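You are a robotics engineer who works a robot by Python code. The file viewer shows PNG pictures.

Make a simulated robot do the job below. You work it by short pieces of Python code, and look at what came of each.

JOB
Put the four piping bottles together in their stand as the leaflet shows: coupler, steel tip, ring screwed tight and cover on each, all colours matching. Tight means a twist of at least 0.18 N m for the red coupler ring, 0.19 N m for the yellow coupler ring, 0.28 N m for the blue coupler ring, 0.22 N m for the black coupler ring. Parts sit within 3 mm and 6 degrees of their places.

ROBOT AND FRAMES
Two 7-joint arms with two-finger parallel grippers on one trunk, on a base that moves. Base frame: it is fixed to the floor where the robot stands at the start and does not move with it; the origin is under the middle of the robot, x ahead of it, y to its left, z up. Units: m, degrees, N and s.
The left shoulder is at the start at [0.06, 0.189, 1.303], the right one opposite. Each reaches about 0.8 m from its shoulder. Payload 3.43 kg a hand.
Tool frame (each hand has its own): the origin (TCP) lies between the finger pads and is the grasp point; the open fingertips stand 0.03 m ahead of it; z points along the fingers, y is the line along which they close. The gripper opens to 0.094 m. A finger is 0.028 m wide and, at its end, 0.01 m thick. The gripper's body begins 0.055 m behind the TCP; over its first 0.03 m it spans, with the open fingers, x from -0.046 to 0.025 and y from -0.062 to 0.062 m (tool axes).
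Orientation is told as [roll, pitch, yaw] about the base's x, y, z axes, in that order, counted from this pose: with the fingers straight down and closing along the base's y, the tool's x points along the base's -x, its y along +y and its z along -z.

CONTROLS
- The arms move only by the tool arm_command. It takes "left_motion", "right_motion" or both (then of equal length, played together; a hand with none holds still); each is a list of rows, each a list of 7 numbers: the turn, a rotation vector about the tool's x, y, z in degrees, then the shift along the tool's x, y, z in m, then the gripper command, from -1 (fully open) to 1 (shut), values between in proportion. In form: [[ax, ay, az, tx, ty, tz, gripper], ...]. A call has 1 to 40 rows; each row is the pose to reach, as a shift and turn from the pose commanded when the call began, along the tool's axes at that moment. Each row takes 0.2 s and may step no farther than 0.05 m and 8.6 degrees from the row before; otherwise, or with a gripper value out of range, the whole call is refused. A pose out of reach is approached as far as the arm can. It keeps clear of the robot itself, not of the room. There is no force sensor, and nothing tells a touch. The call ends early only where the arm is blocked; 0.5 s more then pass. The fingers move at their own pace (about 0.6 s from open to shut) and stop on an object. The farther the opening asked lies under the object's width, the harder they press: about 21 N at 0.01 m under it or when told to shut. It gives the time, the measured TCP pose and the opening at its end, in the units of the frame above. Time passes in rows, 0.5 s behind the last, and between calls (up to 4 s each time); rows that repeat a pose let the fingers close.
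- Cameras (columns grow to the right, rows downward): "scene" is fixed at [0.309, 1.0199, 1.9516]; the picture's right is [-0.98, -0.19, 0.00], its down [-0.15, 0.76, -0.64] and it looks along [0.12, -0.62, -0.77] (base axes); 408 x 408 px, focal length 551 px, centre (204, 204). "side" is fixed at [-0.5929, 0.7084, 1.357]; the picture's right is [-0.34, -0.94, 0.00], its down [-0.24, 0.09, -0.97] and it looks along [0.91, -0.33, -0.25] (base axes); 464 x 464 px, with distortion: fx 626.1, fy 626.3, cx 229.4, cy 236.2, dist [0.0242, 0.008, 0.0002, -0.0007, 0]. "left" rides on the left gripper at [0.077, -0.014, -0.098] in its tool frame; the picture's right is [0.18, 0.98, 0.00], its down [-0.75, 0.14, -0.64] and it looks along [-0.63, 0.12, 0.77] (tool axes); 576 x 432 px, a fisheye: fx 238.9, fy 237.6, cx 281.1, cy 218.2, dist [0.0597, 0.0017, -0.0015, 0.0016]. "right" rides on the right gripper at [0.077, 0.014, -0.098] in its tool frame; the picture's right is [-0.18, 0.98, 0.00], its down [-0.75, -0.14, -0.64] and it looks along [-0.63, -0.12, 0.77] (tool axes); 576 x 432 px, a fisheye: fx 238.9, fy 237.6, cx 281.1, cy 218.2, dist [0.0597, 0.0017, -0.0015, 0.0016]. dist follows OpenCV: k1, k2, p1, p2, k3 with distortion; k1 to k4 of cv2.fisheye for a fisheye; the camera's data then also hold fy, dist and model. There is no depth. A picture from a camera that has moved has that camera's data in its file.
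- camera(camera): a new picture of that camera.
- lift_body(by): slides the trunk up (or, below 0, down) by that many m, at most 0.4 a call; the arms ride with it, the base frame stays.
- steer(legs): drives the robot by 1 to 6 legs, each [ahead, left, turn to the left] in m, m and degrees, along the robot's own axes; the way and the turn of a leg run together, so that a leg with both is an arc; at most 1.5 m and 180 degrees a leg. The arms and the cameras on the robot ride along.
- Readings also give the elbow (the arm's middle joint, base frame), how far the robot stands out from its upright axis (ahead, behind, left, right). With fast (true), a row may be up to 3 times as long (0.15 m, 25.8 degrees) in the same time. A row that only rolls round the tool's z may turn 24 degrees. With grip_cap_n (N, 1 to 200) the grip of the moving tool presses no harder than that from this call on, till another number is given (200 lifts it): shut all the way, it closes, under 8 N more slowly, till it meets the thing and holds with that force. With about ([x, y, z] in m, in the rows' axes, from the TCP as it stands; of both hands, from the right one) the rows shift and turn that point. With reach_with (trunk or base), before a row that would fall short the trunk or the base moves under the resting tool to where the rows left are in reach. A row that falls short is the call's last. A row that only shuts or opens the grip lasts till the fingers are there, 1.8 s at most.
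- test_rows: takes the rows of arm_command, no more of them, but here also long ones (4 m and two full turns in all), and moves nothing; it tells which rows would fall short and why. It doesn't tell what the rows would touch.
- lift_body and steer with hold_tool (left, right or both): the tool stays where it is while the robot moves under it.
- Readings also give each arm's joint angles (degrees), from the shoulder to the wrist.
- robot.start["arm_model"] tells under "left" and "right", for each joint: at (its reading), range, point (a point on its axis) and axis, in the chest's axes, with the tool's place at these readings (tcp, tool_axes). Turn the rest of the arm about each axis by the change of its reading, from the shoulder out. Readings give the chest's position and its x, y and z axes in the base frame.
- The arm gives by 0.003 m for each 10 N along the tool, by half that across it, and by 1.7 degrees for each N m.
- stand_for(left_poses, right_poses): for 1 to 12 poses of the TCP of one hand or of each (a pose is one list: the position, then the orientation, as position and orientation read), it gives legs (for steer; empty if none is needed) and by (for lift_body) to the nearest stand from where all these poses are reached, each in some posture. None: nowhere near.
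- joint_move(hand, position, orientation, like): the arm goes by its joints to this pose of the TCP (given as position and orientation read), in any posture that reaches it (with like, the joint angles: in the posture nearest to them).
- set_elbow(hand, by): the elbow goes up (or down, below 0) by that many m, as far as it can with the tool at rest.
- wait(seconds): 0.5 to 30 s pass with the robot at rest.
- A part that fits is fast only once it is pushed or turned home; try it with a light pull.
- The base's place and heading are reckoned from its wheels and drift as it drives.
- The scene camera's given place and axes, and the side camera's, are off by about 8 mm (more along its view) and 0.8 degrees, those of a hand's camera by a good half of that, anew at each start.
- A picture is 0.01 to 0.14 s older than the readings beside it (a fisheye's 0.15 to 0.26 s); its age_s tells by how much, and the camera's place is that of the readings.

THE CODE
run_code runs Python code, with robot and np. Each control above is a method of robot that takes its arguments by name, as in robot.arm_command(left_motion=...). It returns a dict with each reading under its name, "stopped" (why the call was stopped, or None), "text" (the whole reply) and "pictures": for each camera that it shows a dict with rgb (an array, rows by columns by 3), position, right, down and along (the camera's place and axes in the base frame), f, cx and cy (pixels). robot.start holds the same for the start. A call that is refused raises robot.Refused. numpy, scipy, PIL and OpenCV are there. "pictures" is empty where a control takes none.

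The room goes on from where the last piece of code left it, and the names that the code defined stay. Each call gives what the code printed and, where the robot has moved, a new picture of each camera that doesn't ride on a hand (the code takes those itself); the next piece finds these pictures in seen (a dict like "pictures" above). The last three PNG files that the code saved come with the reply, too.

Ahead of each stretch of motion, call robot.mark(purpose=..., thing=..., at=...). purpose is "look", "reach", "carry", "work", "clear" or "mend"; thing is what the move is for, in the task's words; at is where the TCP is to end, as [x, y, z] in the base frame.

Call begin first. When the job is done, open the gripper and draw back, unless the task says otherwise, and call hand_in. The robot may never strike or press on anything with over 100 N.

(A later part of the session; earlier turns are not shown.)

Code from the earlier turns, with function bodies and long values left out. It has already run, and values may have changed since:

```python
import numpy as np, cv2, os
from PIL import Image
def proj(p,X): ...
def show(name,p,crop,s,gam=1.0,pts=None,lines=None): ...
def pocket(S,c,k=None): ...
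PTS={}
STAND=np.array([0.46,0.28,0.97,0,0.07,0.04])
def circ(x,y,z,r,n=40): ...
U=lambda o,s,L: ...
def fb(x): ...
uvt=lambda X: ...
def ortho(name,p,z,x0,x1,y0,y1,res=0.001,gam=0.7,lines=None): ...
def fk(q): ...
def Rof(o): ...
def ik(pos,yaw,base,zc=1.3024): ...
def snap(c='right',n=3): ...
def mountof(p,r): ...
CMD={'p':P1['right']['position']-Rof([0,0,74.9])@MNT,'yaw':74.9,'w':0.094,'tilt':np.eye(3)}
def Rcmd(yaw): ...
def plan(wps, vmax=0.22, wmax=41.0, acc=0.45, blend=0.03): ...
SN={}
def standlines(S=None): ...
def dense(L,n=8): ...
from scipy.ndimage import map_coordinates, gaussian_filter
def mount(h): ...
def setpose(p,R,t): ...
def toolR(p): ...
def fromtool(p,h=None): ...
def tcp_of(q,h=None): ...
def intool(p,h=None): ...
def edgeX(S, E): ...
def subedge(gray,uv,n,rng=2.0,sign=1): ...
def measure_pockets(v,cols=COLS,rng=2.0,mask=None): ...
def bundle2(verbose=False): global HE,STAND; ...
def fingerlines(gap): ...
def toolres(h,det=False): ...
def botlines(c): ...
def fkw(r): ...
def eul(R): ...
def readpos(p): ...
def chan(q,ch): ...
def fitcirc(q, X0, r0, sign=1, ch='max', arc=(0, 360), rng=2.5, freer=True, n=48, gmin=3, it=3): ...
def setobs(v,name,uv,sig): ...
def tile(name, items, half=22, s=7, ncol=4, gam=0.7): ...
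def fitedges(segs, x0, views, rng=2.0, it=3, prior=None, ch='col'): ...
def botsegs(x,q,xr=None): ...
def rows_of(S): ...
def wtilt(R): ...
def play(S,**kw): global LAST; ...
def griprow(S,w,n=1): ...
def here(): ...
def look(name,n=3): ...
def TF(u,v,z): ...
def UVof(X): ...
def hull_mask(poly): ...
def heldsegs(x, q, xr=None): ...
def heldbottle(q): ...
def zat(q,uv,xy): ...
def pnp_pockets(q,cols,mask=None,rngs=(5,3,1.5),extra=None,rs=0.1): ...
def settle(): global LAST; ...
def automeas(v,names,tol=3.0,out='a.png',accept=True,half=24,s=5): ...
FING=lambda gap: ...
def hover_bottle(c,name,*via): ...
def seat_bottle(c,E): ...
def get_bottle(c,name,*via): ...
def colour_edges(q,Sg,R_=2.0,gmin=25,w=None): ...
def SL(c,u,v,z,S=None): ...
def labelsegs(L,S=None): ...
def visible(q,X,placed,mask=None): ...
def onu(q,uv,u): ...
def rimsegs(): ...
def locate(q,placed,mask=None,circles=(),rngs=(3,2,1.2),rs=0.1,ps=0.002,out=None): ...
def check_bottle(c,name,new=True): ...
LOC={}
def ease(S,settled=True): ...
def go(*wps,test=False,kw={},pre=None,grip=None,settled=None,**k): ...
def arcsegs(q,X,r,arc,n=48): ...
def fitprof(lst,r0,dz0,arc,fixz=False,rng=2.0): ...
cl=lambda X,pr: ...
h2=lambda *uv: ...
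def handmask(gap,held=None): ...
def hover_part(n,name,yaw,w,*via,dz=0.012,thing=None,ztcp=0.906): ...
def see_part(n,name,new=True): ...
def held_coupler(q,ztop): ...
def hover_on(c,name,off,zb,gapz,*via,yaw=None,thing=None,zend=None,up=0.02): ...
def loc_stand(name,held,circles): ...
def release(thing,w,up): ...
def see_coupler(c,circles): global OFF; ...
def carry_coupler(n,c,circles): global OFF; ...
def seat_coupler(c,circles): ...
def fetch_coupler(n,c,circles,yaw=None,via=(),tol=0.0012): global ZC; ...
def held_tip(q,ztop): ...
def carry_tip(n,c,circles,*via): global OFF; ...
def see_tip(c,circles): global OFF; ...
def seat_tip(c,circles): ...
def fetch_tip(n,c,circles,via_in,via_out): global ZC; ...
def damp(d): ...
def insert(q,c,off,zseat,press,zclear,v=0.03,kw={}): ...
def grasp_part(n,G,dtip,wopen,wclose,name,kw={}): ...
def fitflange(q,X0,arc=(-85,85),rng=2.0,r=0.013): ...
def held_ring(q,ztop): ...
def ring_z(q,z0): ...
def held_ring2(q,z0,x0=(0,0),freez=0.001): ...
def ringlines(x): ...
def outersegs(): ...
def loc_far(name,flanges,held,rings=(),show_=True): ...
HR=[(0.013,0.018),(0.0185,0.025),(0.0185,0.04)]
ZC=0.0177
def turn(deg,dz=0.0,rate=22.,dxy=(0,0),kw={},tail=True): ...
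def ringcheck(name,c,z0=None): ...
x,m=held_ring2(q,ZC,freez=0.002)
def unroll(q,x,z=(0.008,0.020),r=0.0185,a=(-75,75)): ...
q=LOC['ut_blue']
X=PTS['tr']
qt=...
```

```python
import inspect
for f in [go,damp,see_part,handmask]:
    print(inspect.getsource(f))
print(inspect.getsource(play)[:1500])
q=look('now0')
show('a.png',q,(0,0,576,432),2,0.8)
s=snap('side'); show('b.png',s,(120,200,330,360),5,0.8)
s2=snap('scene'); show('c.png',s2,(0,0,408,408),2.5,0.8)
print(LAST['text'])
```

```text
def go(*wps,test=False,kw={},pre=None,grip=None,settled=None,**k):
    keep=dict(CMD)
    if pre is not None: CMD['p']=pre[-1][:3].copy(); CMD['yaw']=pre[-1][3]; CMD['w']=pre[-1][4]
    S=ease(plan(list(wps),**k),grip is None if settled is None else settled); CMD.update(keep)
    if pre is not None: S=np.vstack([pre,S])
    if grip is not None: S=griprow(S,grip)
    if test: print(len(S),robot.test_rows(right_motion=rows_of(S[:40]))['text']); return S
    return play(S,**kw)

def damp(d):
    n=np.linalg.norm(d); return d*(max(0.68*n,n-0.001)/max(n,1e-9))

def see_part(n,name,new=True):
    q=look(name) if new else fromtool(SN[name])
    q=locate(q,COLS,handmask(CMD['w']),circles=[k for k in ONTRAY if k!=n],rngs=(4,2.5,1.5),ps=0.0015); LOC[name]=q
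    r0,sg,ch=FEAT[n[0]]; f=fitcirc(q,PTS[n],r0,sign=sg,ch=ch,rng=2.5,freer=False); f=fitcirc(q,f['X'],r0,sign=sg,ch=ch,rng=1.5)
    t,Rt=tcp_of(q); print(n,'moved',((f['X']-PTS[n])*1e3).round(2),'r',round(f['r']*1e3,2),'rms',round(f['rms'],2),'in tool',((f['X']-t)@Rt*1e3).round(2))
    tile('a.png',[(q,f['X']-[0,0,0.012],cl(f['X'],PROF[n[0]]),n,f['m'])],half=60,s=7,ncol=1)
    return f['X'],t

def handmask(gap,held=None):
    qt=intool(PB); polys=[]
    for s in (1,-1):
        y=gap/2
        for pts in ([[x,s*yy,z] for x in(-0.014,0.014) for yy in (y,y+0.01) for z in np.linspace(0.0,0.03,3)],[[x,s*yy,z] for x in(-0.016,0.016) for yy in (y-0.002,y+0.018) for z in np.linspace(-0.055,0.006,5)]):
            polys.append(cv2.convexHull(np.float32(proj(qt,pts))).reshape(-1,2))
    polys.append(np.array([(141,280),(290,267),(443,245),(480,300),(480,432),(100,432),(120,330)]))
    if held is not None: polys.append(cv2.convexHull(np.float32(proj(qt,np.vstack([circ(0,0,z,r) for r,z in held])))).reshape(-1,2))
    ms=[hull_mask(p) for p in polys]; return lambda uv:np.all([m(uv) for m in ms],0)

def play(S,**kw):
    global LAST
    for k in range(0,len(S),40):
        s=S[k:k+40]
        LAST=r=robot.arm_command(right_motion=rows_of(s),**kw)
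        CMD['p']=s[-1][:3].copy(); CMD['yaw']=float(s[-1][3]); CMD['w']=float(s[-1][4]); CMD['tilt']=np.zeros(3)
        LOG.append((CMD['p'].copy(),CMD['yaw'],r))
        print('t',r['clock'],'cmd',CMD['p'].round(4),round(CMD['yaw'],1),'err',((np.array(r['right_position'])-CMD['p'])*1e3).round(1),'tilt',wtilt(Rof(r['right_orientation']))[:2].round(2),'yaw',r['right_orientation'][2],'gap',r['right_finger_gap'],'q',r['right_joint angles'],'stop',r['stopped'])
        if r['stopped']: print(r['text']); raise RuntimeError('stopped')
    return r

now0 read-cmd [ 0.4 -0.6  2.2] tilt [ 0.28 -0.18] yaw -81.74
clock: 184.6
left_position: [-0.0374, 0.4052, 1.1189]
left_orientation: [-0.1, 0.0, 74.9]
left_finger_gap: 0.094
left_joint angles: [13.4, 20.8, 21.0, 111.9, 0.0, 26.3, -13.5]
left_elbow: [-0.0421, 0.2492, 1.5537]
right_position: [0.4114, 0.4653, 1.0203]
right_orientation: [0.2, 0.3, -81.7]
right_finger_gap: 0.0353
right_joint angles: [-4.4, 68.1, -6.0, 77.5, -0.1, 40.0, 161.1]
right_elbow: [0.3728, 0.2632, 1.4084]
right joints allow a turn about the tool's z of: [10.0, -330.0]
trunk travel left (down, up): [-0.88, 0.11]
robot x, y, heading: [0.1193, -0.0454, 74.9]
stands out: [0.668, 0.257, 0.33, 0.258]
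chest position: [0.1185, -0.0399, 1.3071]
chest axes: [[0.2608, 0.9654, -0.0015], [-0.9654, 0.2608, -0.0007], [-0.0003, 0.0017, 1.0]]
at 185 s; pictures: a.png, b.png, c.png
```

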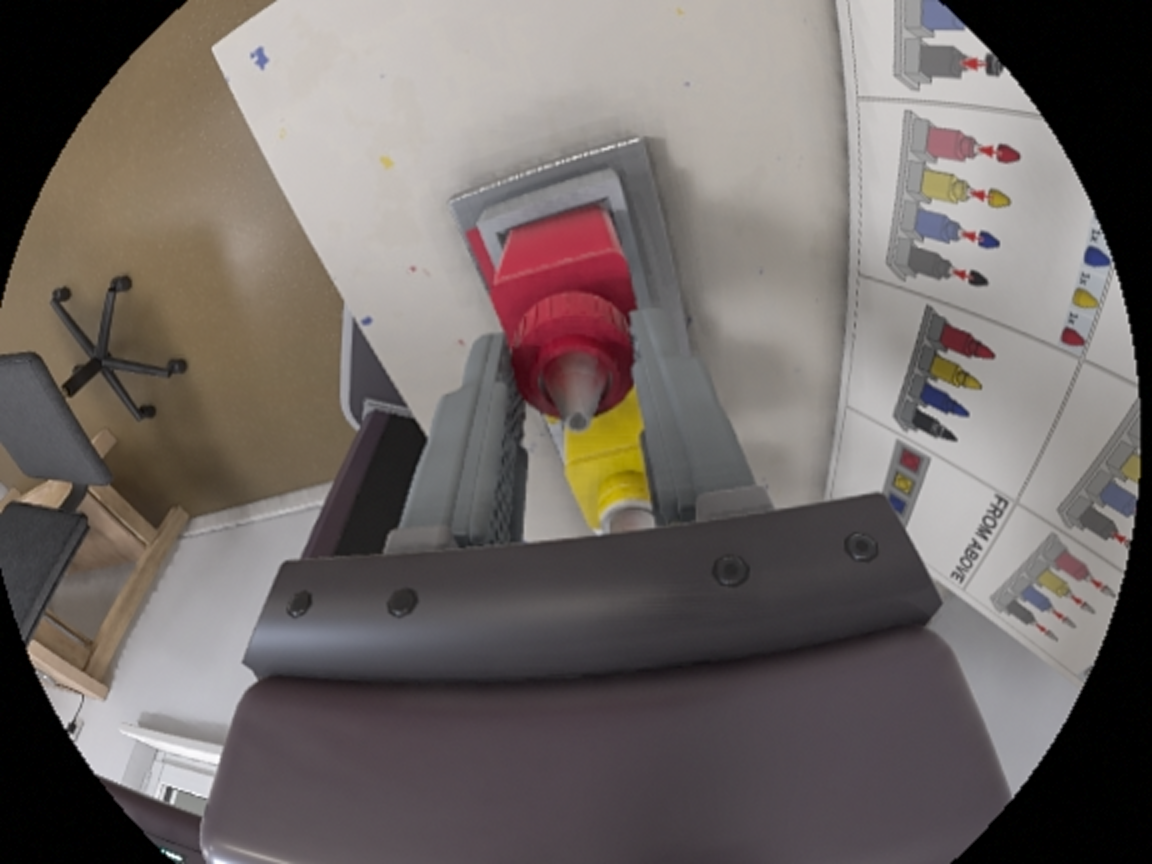

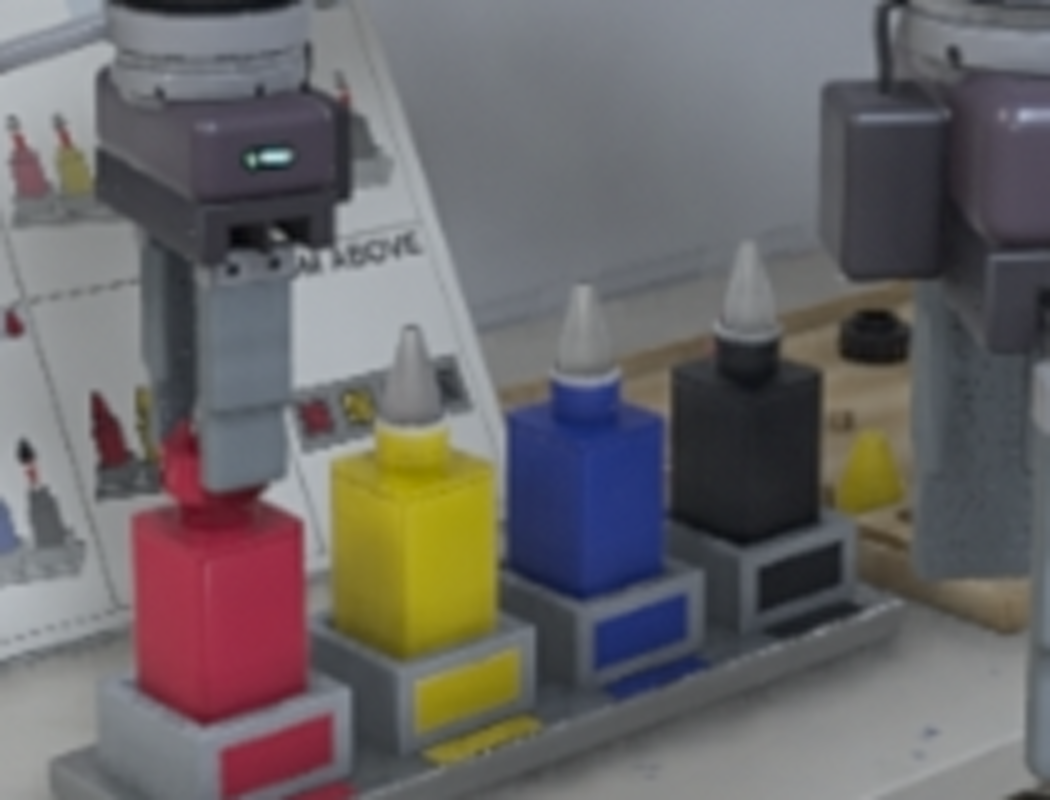

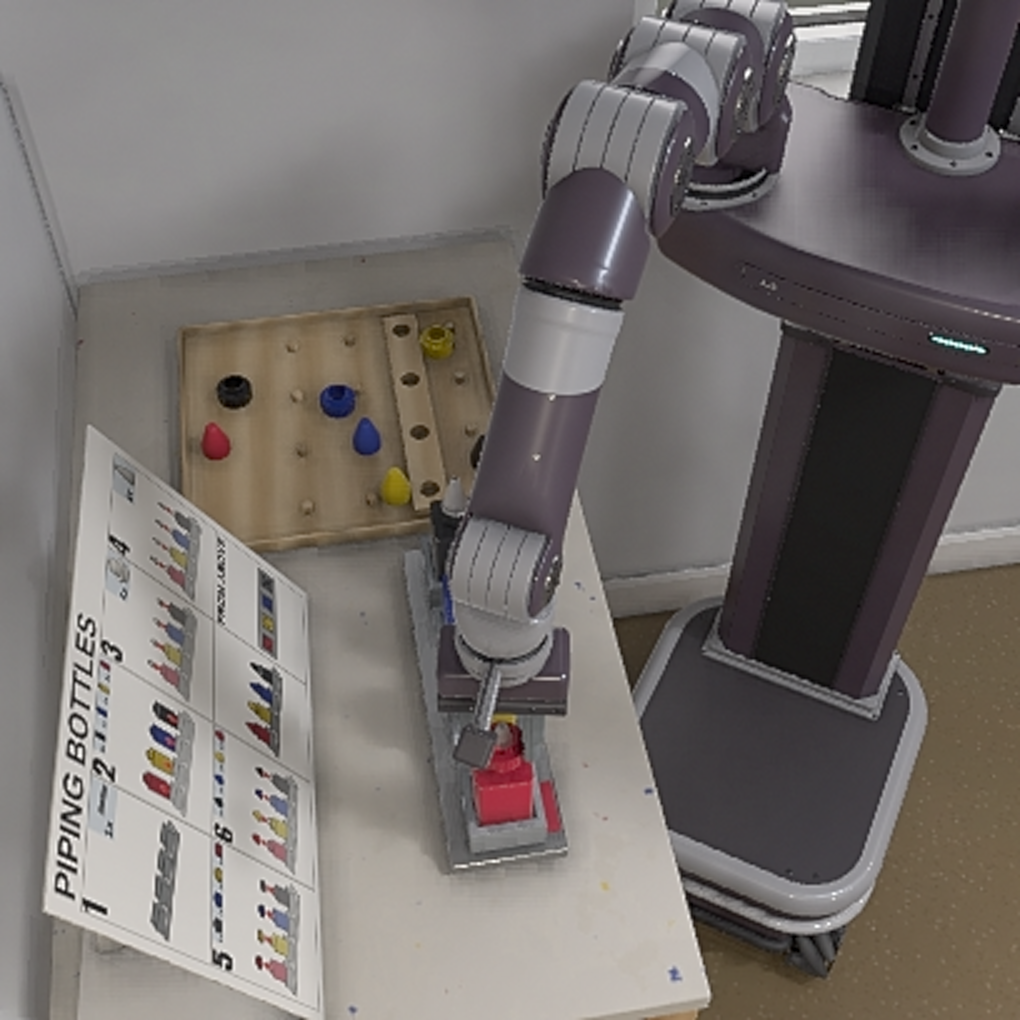

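```python
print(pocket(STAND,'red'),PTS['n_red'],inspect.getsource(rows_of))
def turnrows(S0,deg,dz=0.0,rate=22.,dxy=(0,0),tail=True):
    n=int(np.ceil(abs(deg)/rate))+1; st=np.r_[0.5,np.ones(n-2),0.5] if n>2 else np.ones(n); s=np.cumsum(st)/st.sum()
    if tail: s=np.r_[s[:-1],1-0.2/abs(deg),1]
    S=np.repeat(S0[-1:],len(s),0); S[:,3]-=deg*s; S[:,2]+=dz*s; S[:,:2]+=np.outer(s,dxy); return S
pc=pocket(STAND,'red')
robot.mark(purpose='work',thing='red coupler ring',at=[float(pc[0]),float(pc[1]),1.0155])
S=griprow(here(),0.048)[1:]
S=np.vstack([S,turnrows(S,-322,dz=1.0155-CMD['p'][2],dxy=pc[:2]-CMD['p'][:2])])
play(S)
q=look('rr_re1')
q=loc_far('rr_re1',['yellow','blue','black'],HR+[(0.004,-0.008)])
x,m=held_ring2(q,0.0105,freez=0.003); t,Rt=tcp_of(q); print('ring bottom',t[2]-x[2]-0.0216)
show('a.png',intool(q),(190,100,390,260),5,0.8,lines=ringlines(x))
show('b.png',q,(0,0,576,432),2,0.8)
```

```text
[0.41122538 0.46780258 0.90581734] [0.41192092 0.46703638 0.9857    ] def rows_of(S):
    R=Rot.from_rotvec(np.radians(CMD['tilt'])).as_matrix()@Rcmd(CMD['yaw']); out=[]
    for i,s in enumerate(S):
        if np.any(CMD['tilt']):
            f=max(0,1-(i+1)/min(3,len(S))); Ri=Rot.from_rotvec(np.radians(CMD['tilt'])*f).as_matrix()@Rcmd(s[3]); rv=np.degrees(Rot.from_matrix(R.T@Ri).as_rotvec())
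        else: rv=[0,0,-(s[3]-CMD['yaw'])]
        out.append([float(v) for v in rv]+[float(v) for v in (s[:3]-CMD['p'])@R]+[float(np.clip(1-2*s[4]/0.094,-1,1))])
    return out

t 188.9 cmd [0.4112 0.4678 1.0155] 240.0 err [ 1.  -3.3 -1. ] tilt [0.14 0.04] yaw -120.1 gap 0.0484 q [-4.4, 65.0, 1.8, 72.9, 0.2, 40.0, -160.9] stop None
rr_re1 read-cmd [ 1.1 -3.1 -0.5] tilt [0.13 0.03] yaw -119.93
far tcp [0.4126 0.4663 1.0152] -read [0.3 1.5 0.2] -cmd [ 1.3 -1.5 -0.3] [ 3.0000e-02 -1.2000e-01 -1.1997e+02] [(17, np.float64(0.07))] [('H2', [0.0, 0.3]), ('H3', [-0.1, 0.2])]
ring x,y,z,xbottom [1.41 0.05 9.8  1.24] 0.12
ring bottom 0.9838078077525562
at 189 s; pictures: scene, side, a.png, b.png
```

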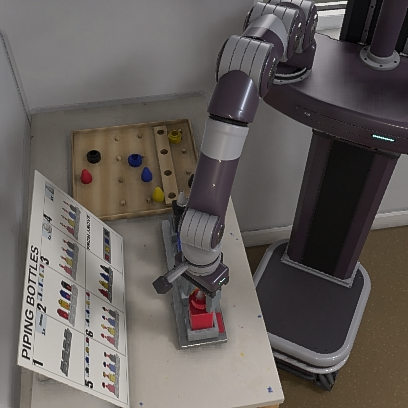

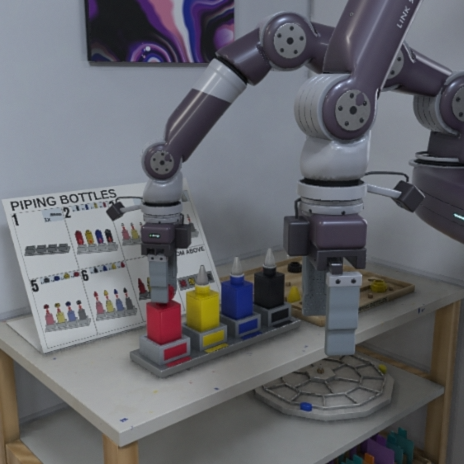

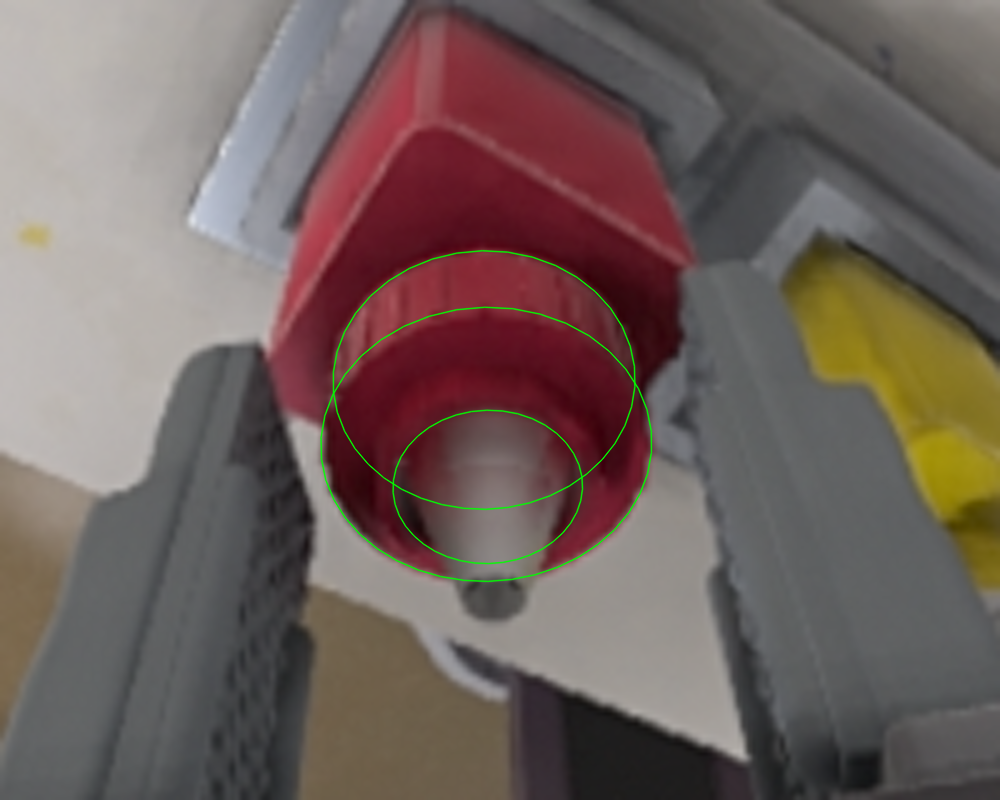

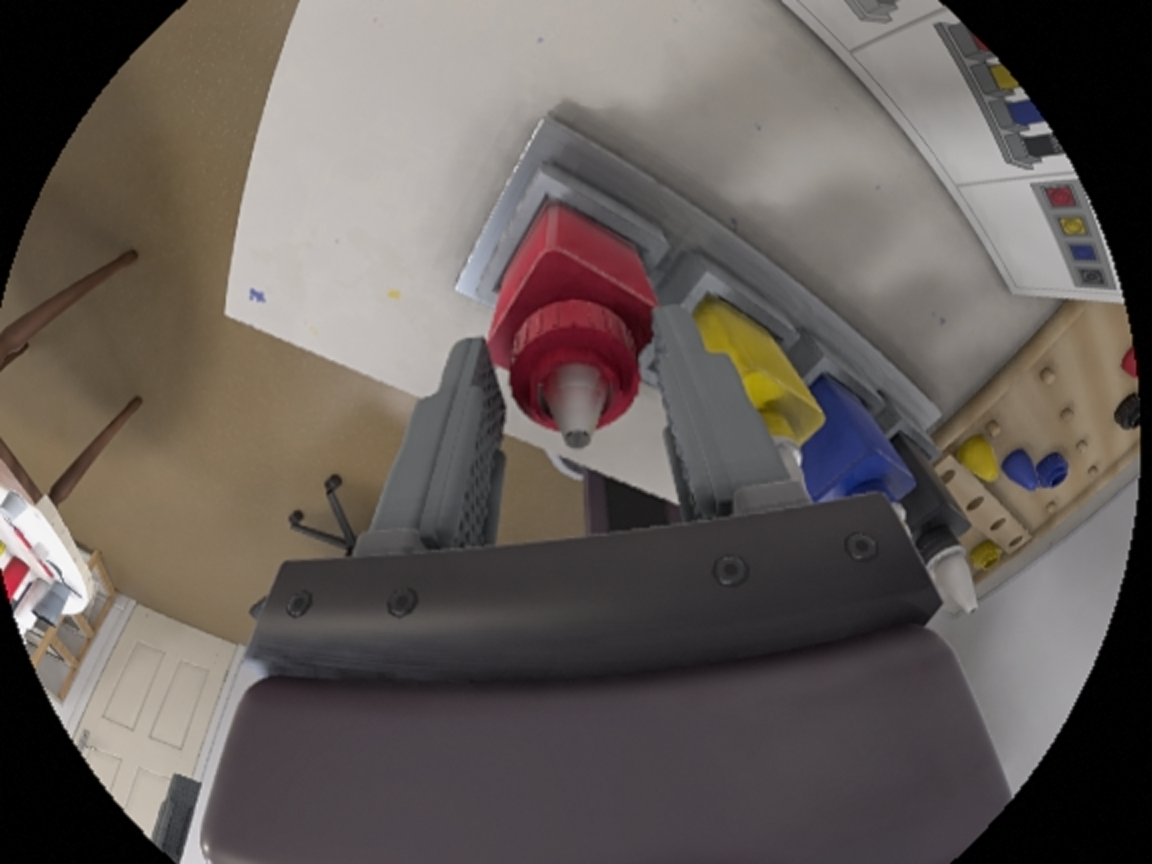

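```python
play(griprow(here(),0.0)[1:],grip_cap_n=9)
qa=look('rr_re2'); xa,m=held_ring2(qa,0.0098,freez=0.002); ua=unroll(qa,xa)
turn(110,dz=-0.0011)
qb=look('rr_re3'); xb,m=held_ring2(qb,0.0098,freez=0.002); ub=unroll(qb,xb)
Image.fromarray(np.vstack([ua,ub])).save('a.png')
show('b.png',qb,(0,0,576,432),2,0.8)
s=snap('side'); show('c.png',s,(120,250,330,390),5,0.8)
```

```text
t 189.9 cmd [0.4112 0.4678 1.0155] 240.0 err [-0.2 -2.9 -0.5] tilt [ 0. -0.] yaw -120.1 gap 0.0361 q [-4.5, 65.3, 1.6, 72.5, 0.0, 40.6, -160.6] stop None
rr_re2 read-cmd [ 0.3 -1.6 -0.4] tilt [-0.05 -0.04] yaw -119.96
ring x,y,z,xbottom [1.89 0.24 9.67 1.48] 0.12
t 191.6 cmd [0.4112 0.4678 1.0144] 130.0 err [ 0.6 -1.6 -0.1] tilt [-0.06  0.08] yaw 129.8 gap 0.0361 q [-4.4, 64.6, 3.6, 70.8, 0.1, 40.9, -50.6] stop None
rr_re3 read-cmd [ 0.2 -0.7  0. ] tilt [-0.06  0.07] yaw 129.8
ring x,y,z,xbottom [2.16 0.28 9.26 1.62] 0.13
at 192 s; pictures: scene, side, a.png, b.png, c.png
```

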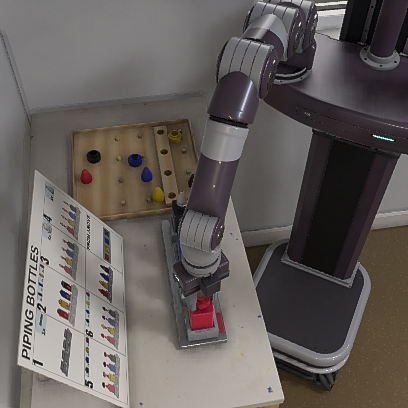

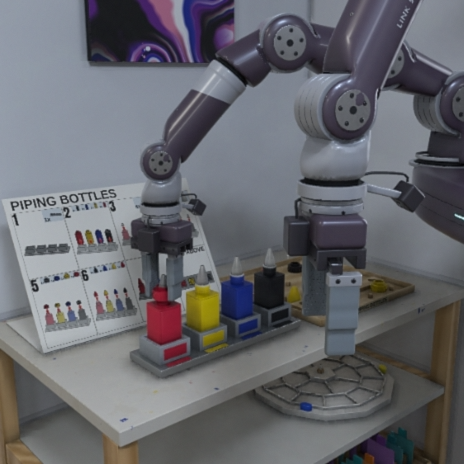

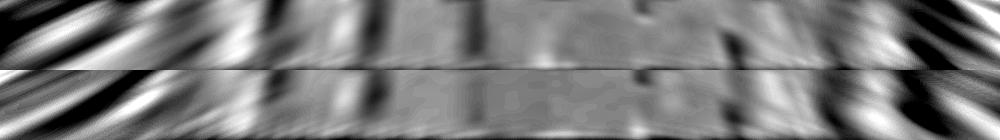

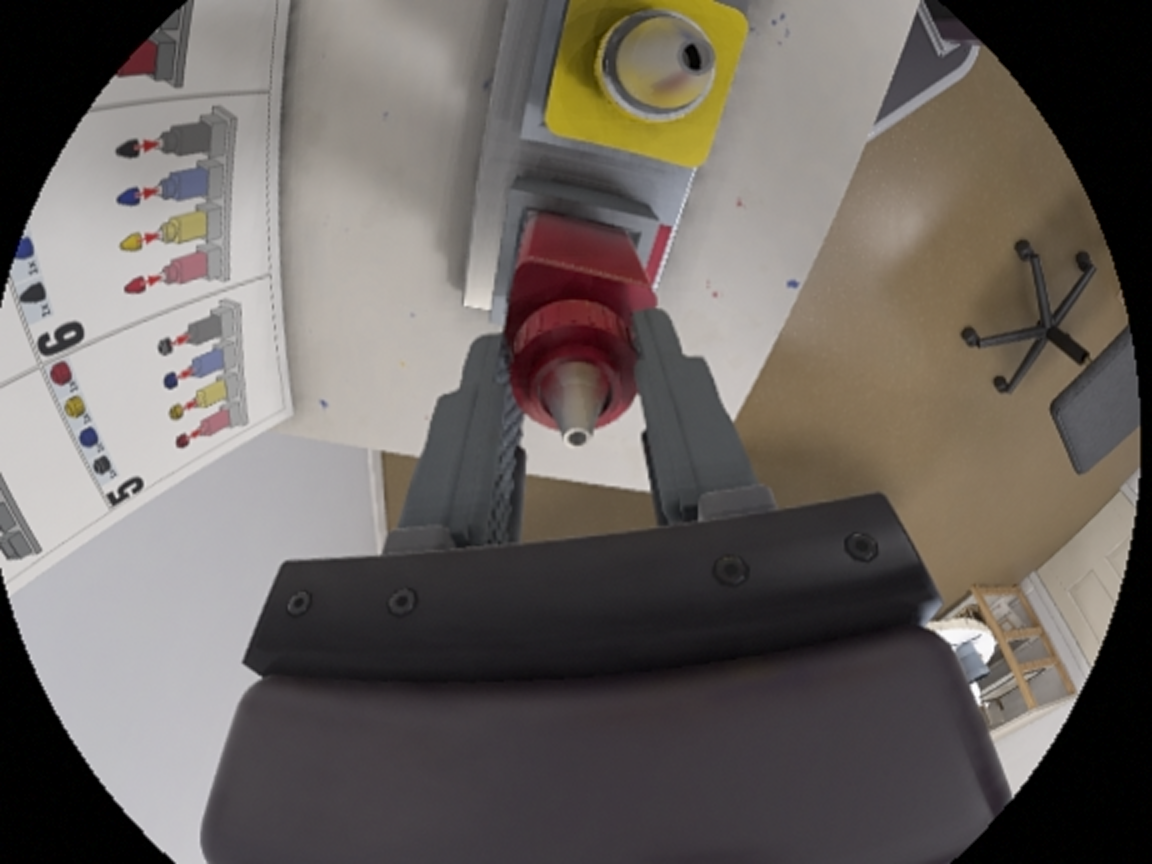

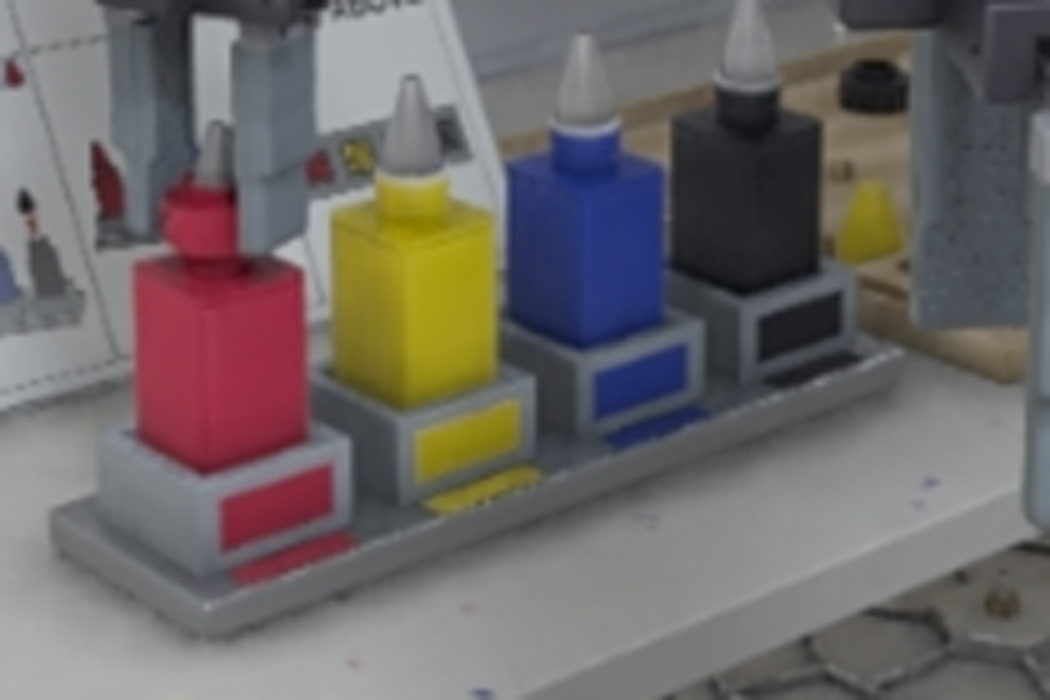

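```python
turn(110,dz=-0.0011)
qc,xc=ringcheck('rr_re4','red',0.0095); uc=unroll(qc,xb)
Image.fromarray(np.vstack([ua,ub,uc])).save('a.png')
show('b.png',intool(qc),(190,100,390,260),5,0.8,lines=ringlines(xc))
s=snap('side'); show('c.png',s,(120,250,330,390),5,0.8)
```

```text
t 193.2 cmd [0.4112 0.4678 1.0133] 20.0 err [ 0.4 -2.1 -0.2] tilt [-0.01  0.32] yaw 19.8 gap 0.0361 q [-4.3, 63.6, 5.6, 70.0, 0.5, 40.7, 58.9] stop None
rr_re4 read-cmd [ 0.8 -1.1 -0.1] tilt [0.   0.23] yaw 19.91
locate tcp [0.4125 0.4668 1.0128] -read [ 0.5  0.2 -0.4] -cmd [ 1.3 -1.  -0.5] [ 0.16  0.18 20.4 ] n 86 [] med 0.8
ring x,y,z,xbottom [2.43 0.33 9.03 1.7 ] 0.15
ring bottom z 0.9822 tcp-pocket uv [ 0.9 -1.3] yaw lag 0.4
at 193 s; pictures: scene, side, a.png, b.png, c.png
```

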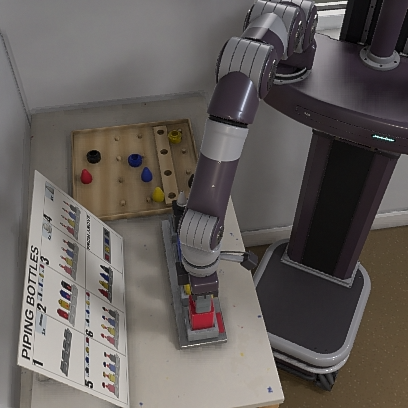

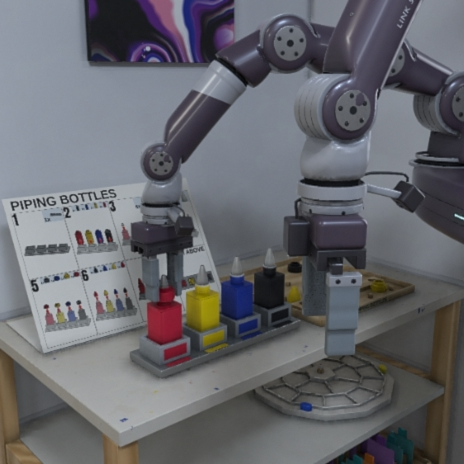

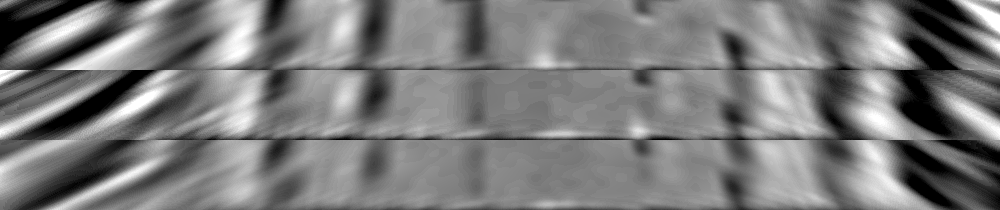

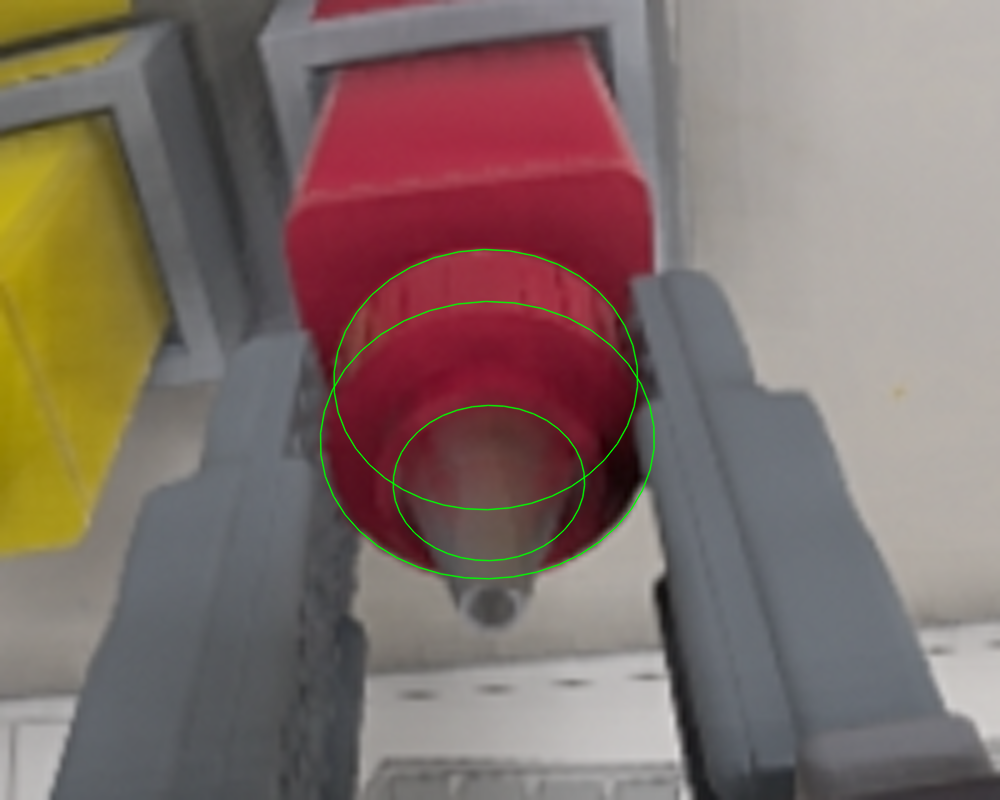

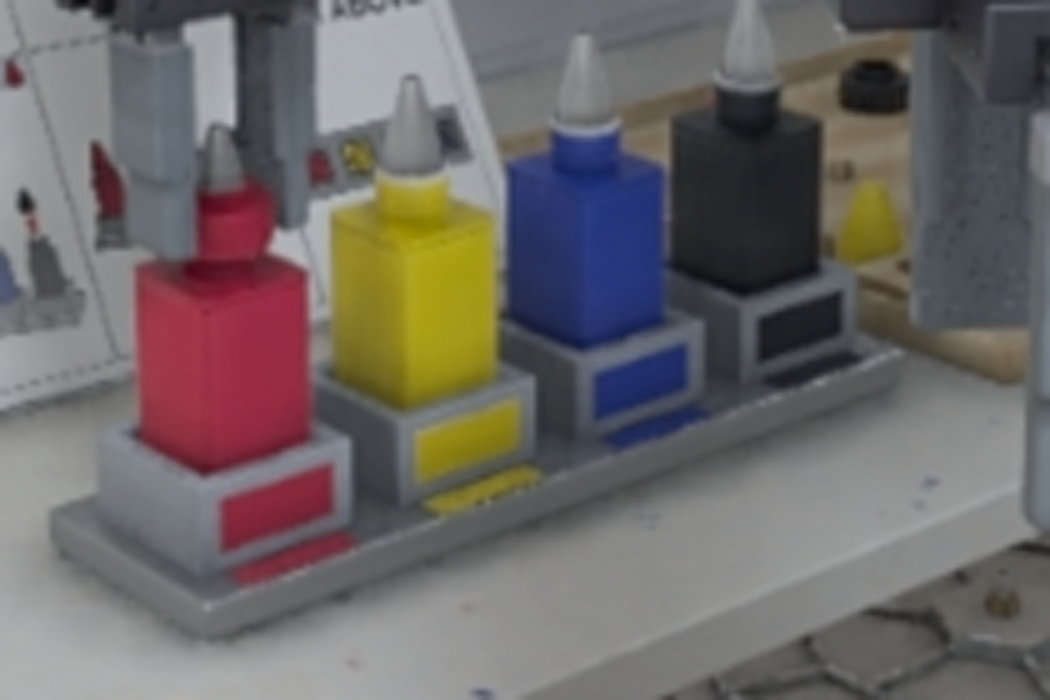

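```python
turn(104,dz=-0.0007)
qd=look('rr_re5'); xd,m=held_ring2(qd,0.0093,freez=0.002); ud=unroll(qd,xb)
Image.fromarray(np.vstack([ua,ub,uc,ud])).save('a.png')
show('b.png',intool(qd),(190,100,390,260),5,0.8,lines=ringlines(xd))
s=snap('side'); show('c.png',s,(120,250,330,390),5,0.8)
```

```text
t 194.8 cmd [0.4112 0.4678 1.0126] -84.0 err [ 0.2 -1.7 -1.6] tilt [-0.09 -0.11] yaw -84.1 gap 0.0361 q [-4.5, 63.1, 7.2, 68.7, 0.0, 41.0, 163.5] stop None
rr_re5 read-cmd [ 0.4 -1.  -0.6] tilt [-0.12 -0.05] yaw -84.13
ring x,y,z,xbottom [1.6  0.16 9.99 1.36] 0.13
at 195 s; pictures: scene, side, a.png, b.png, c.png
```

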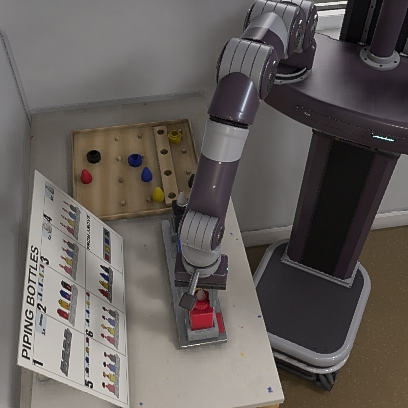

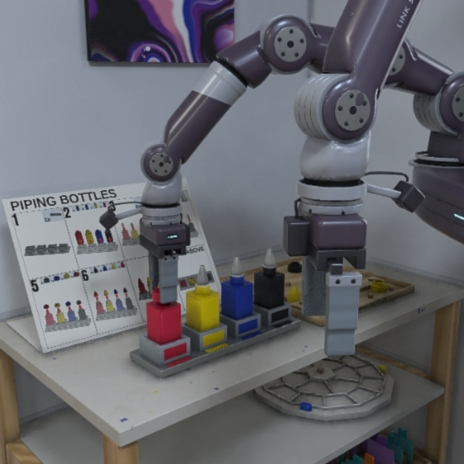

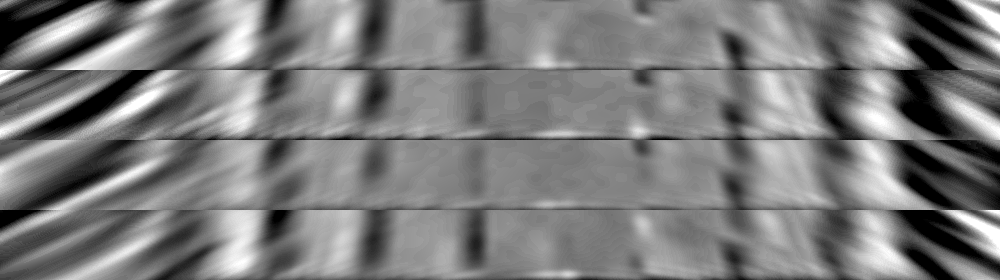

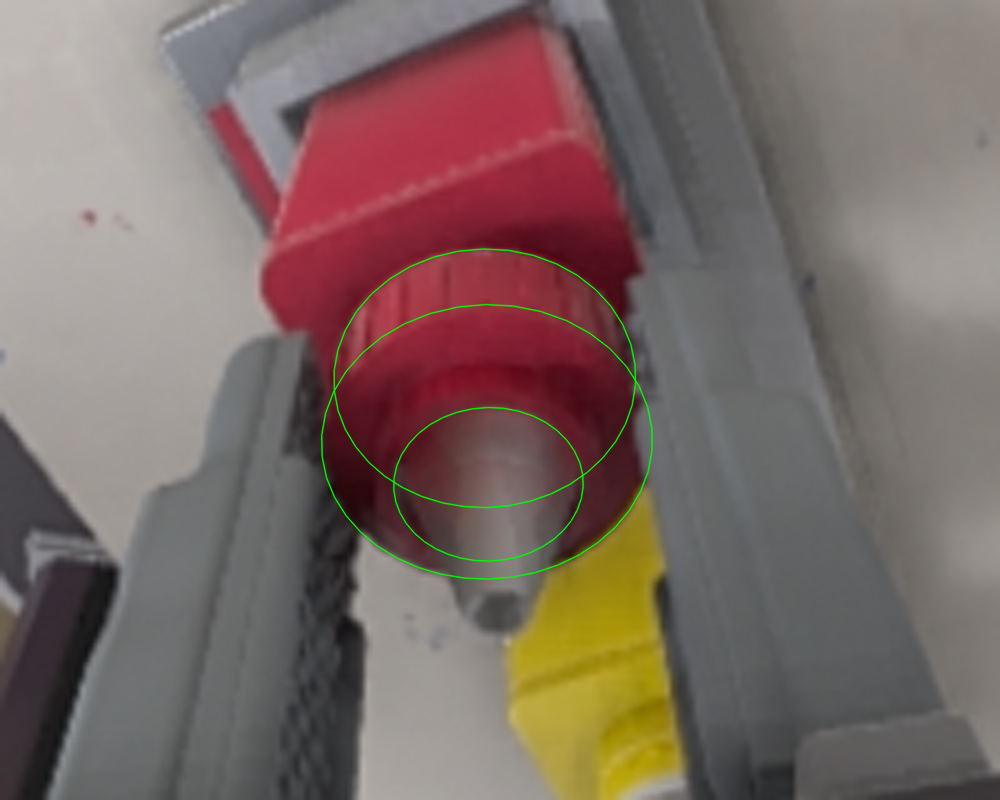

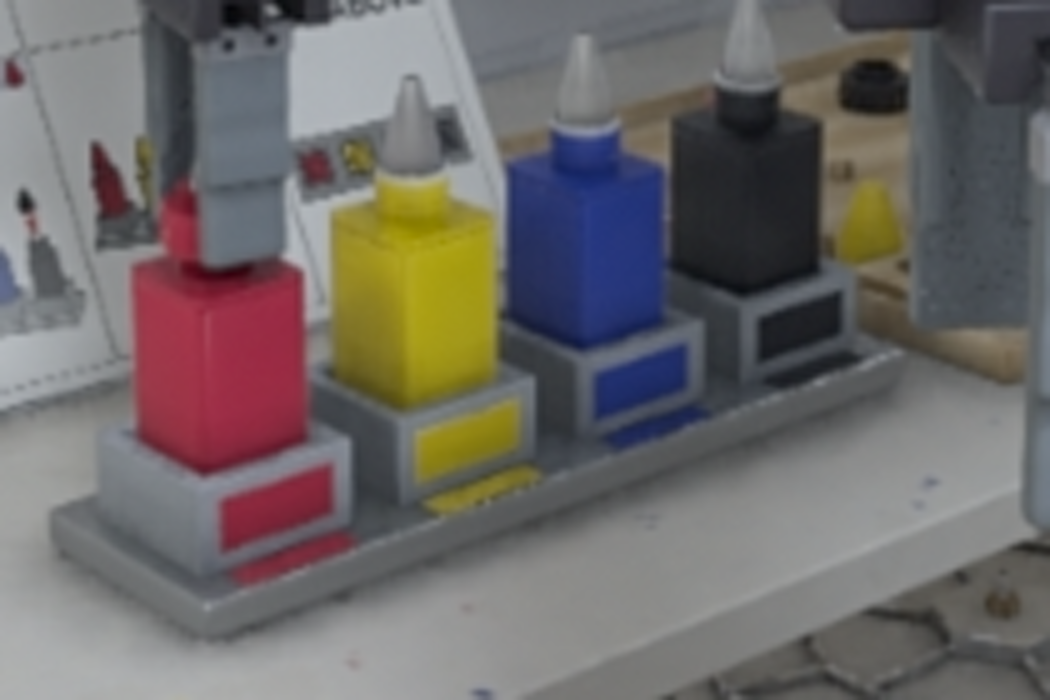

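```python
def regrip(deg,p,wopen=0.047,cap=9):
    S=griprow(here(),wopen)[1:]
    S=np.vstack([S,turnrows(S,-deg,dz=p[2]-CMD['p'][2],dxy=np.array(p[:2])-CMD['p'][:2],tail=False)])
    S=griprow(S,0.0)
    return play(S,grip_cap_n=cap)
robot.mark(purpose='work',thing='red coupler ring',at=[0.4112,0.4678,1.011])
regrip(324,(0.4104,0.4692,1.0125))
qa=look('rr_re6'); xa,m=held_ring2(qa,0.0098,freez=0.002); ua=unroll(qa,xa)
turn(110,dz=-0.0008)
qb=look('rr_re7'); xb,m=held_ring2(qb,0.0098,freez=0.002); ub=unroll(qb,xa)
Image.fromarray(np.vstack([ua,ub])).save('a.png')
show('b.png',intool(qb),(190,100,390,260),5,0.8,lines=ringlines(xb))
s=snap('side'); show('c.png',s,(120,250,330,390),5,0.8)
```

```text
t 199.8 cmd [0.4104 0.4692 1.0125] 240.0 err [-1.  -1.  -1.3] tilt [-0.14 -0.04] yaw -120.0 gap 0.0368 q [-4.6, 62.5, 9.3, 66.5, 0.0, 41.7, -160.5] stop None
rr_re6 read-cmd [ 0.2 -0.4 -0.5] tilt [-0.2 -0. ] yaw -119.97
ring x,y,z,xbottom [1.11 0.17 9.4  0.75] 0.15
t 201.5 cmd [0.4104 0.4692 1.0117] 130.0 err [-0.6 -2.3 -0.9] tilt [-0.36 -0.04] yaw 130.2 gap 0.0368 q [-4.6, 62.4, 10.4, 65.2, -0.2, 42.1, -50.4] stop None
rr_re7 read-cmd [-0.3 -1.6 -0.3] tilt [-0.27 -0.06] yaw 130.05
ring x,y,z,xbottom [ 0.36  0.14 10.34  0.4 ] 0.09
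at 201 s; pictures: scene, side, a.png, b.png, c.png
```

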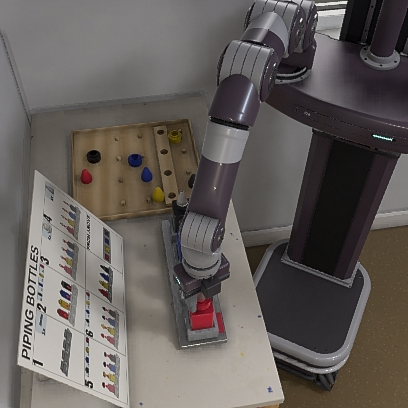

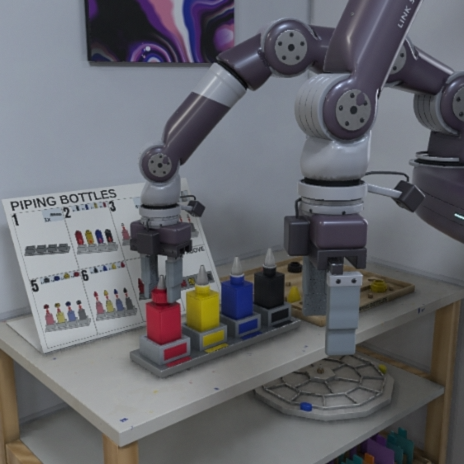

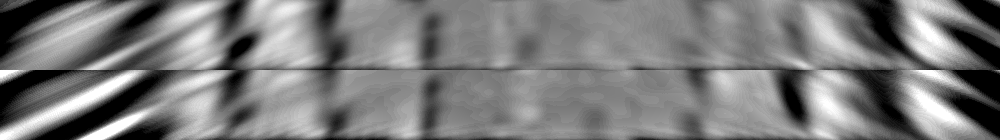

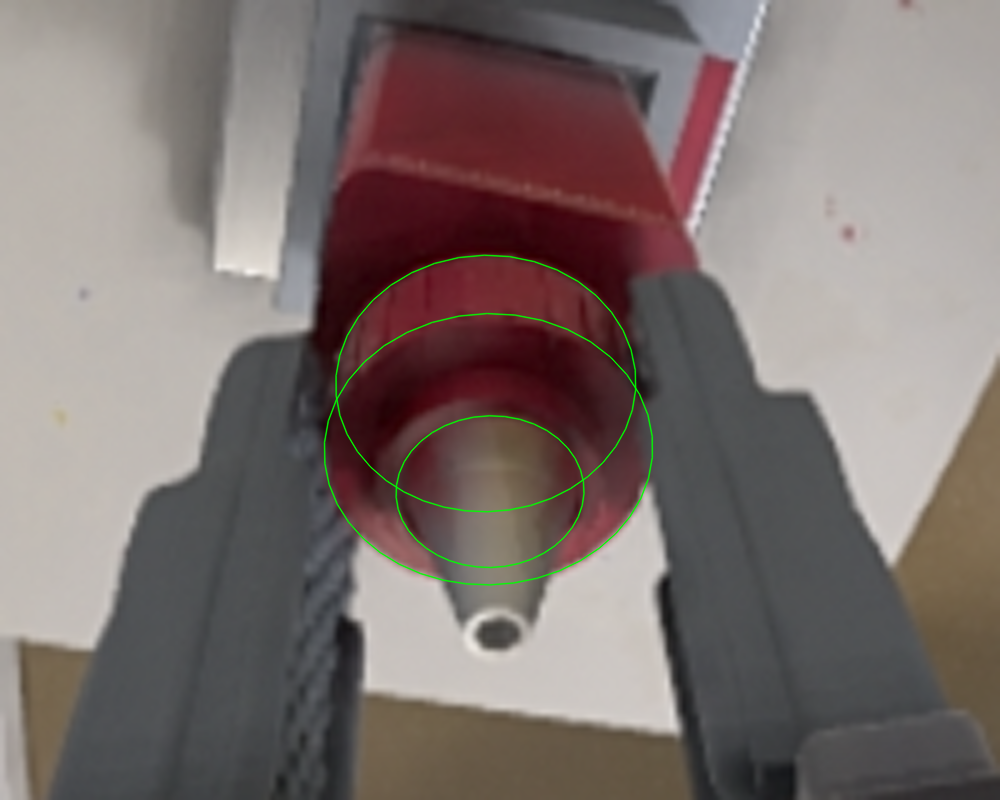

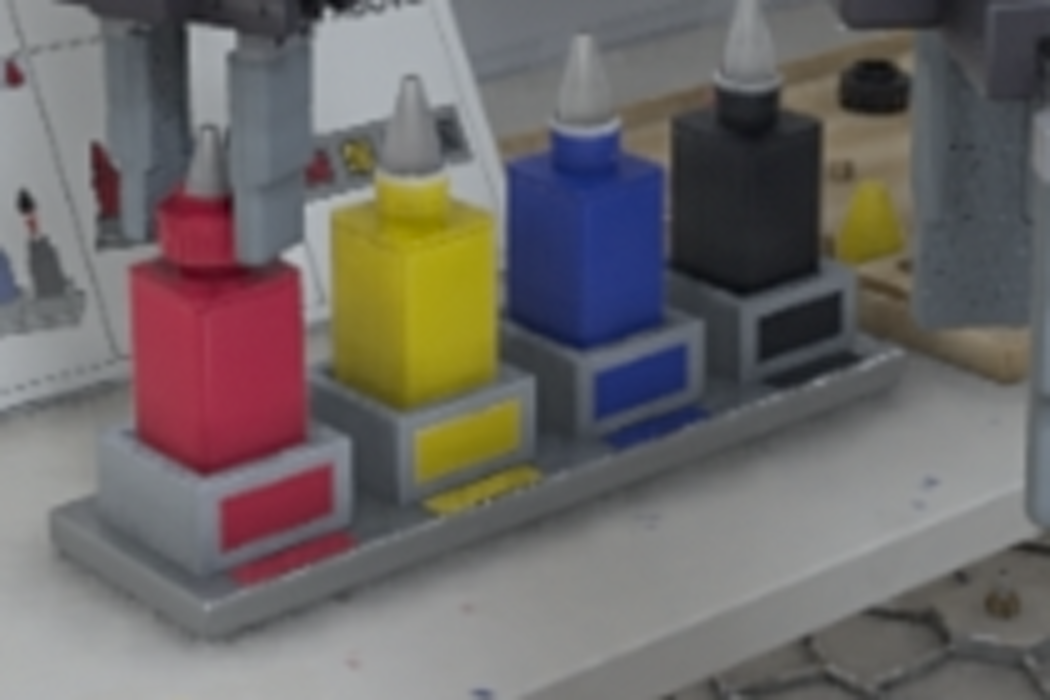

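```python
turn(110,dz=-0.0008)
qc,xc=ringcheck('rr_re8','red',0.0100); uc=unroll(qc,xa)
Image.fromarray(np.vstack([ua,ub,uc])).save('a.png')
show('b.png',intool(qc),(190,100,390,260),5,0.8,lines=ringlines(xc))
s=snap('side'); show('c.png',s,(120,250,330,390),5,0.8)
```

```text
t 203.3 cmd [0.4104 0.4692 1.0109] 20.0 err [ 1.7 -2.7 -1.4] tilt [-0.06 -0.13] yaw 19.9 gap 0.0368 q [-4.5, 61.5, 11.9, 65.0, -0.2, 41.6, 59.6] stop None
rr_re8 read-cmd [ 1.8 -2.1 -0.8] tilt [-0.1  -0.17] yaw 19.89
locate tcp [0.4111 0.4678 1.0107] -read [-1.1  0.7  0.7] -cmd [ 0.7 -1.4 -0.2] [-0.13 -0.19 19.86] n 139 [('H2', [-0.2, -0.3])] med 0.44
ring x,y,z,xbottom [ 0.64  0.23 10.01  0.5 ] 0.1
ring bottom z 0.9791 tcp-pocket uv [-0.1  0.1] yaw lag -0.14
at 203 s; pictures: scene, side, a.png, b.png, c.png
```

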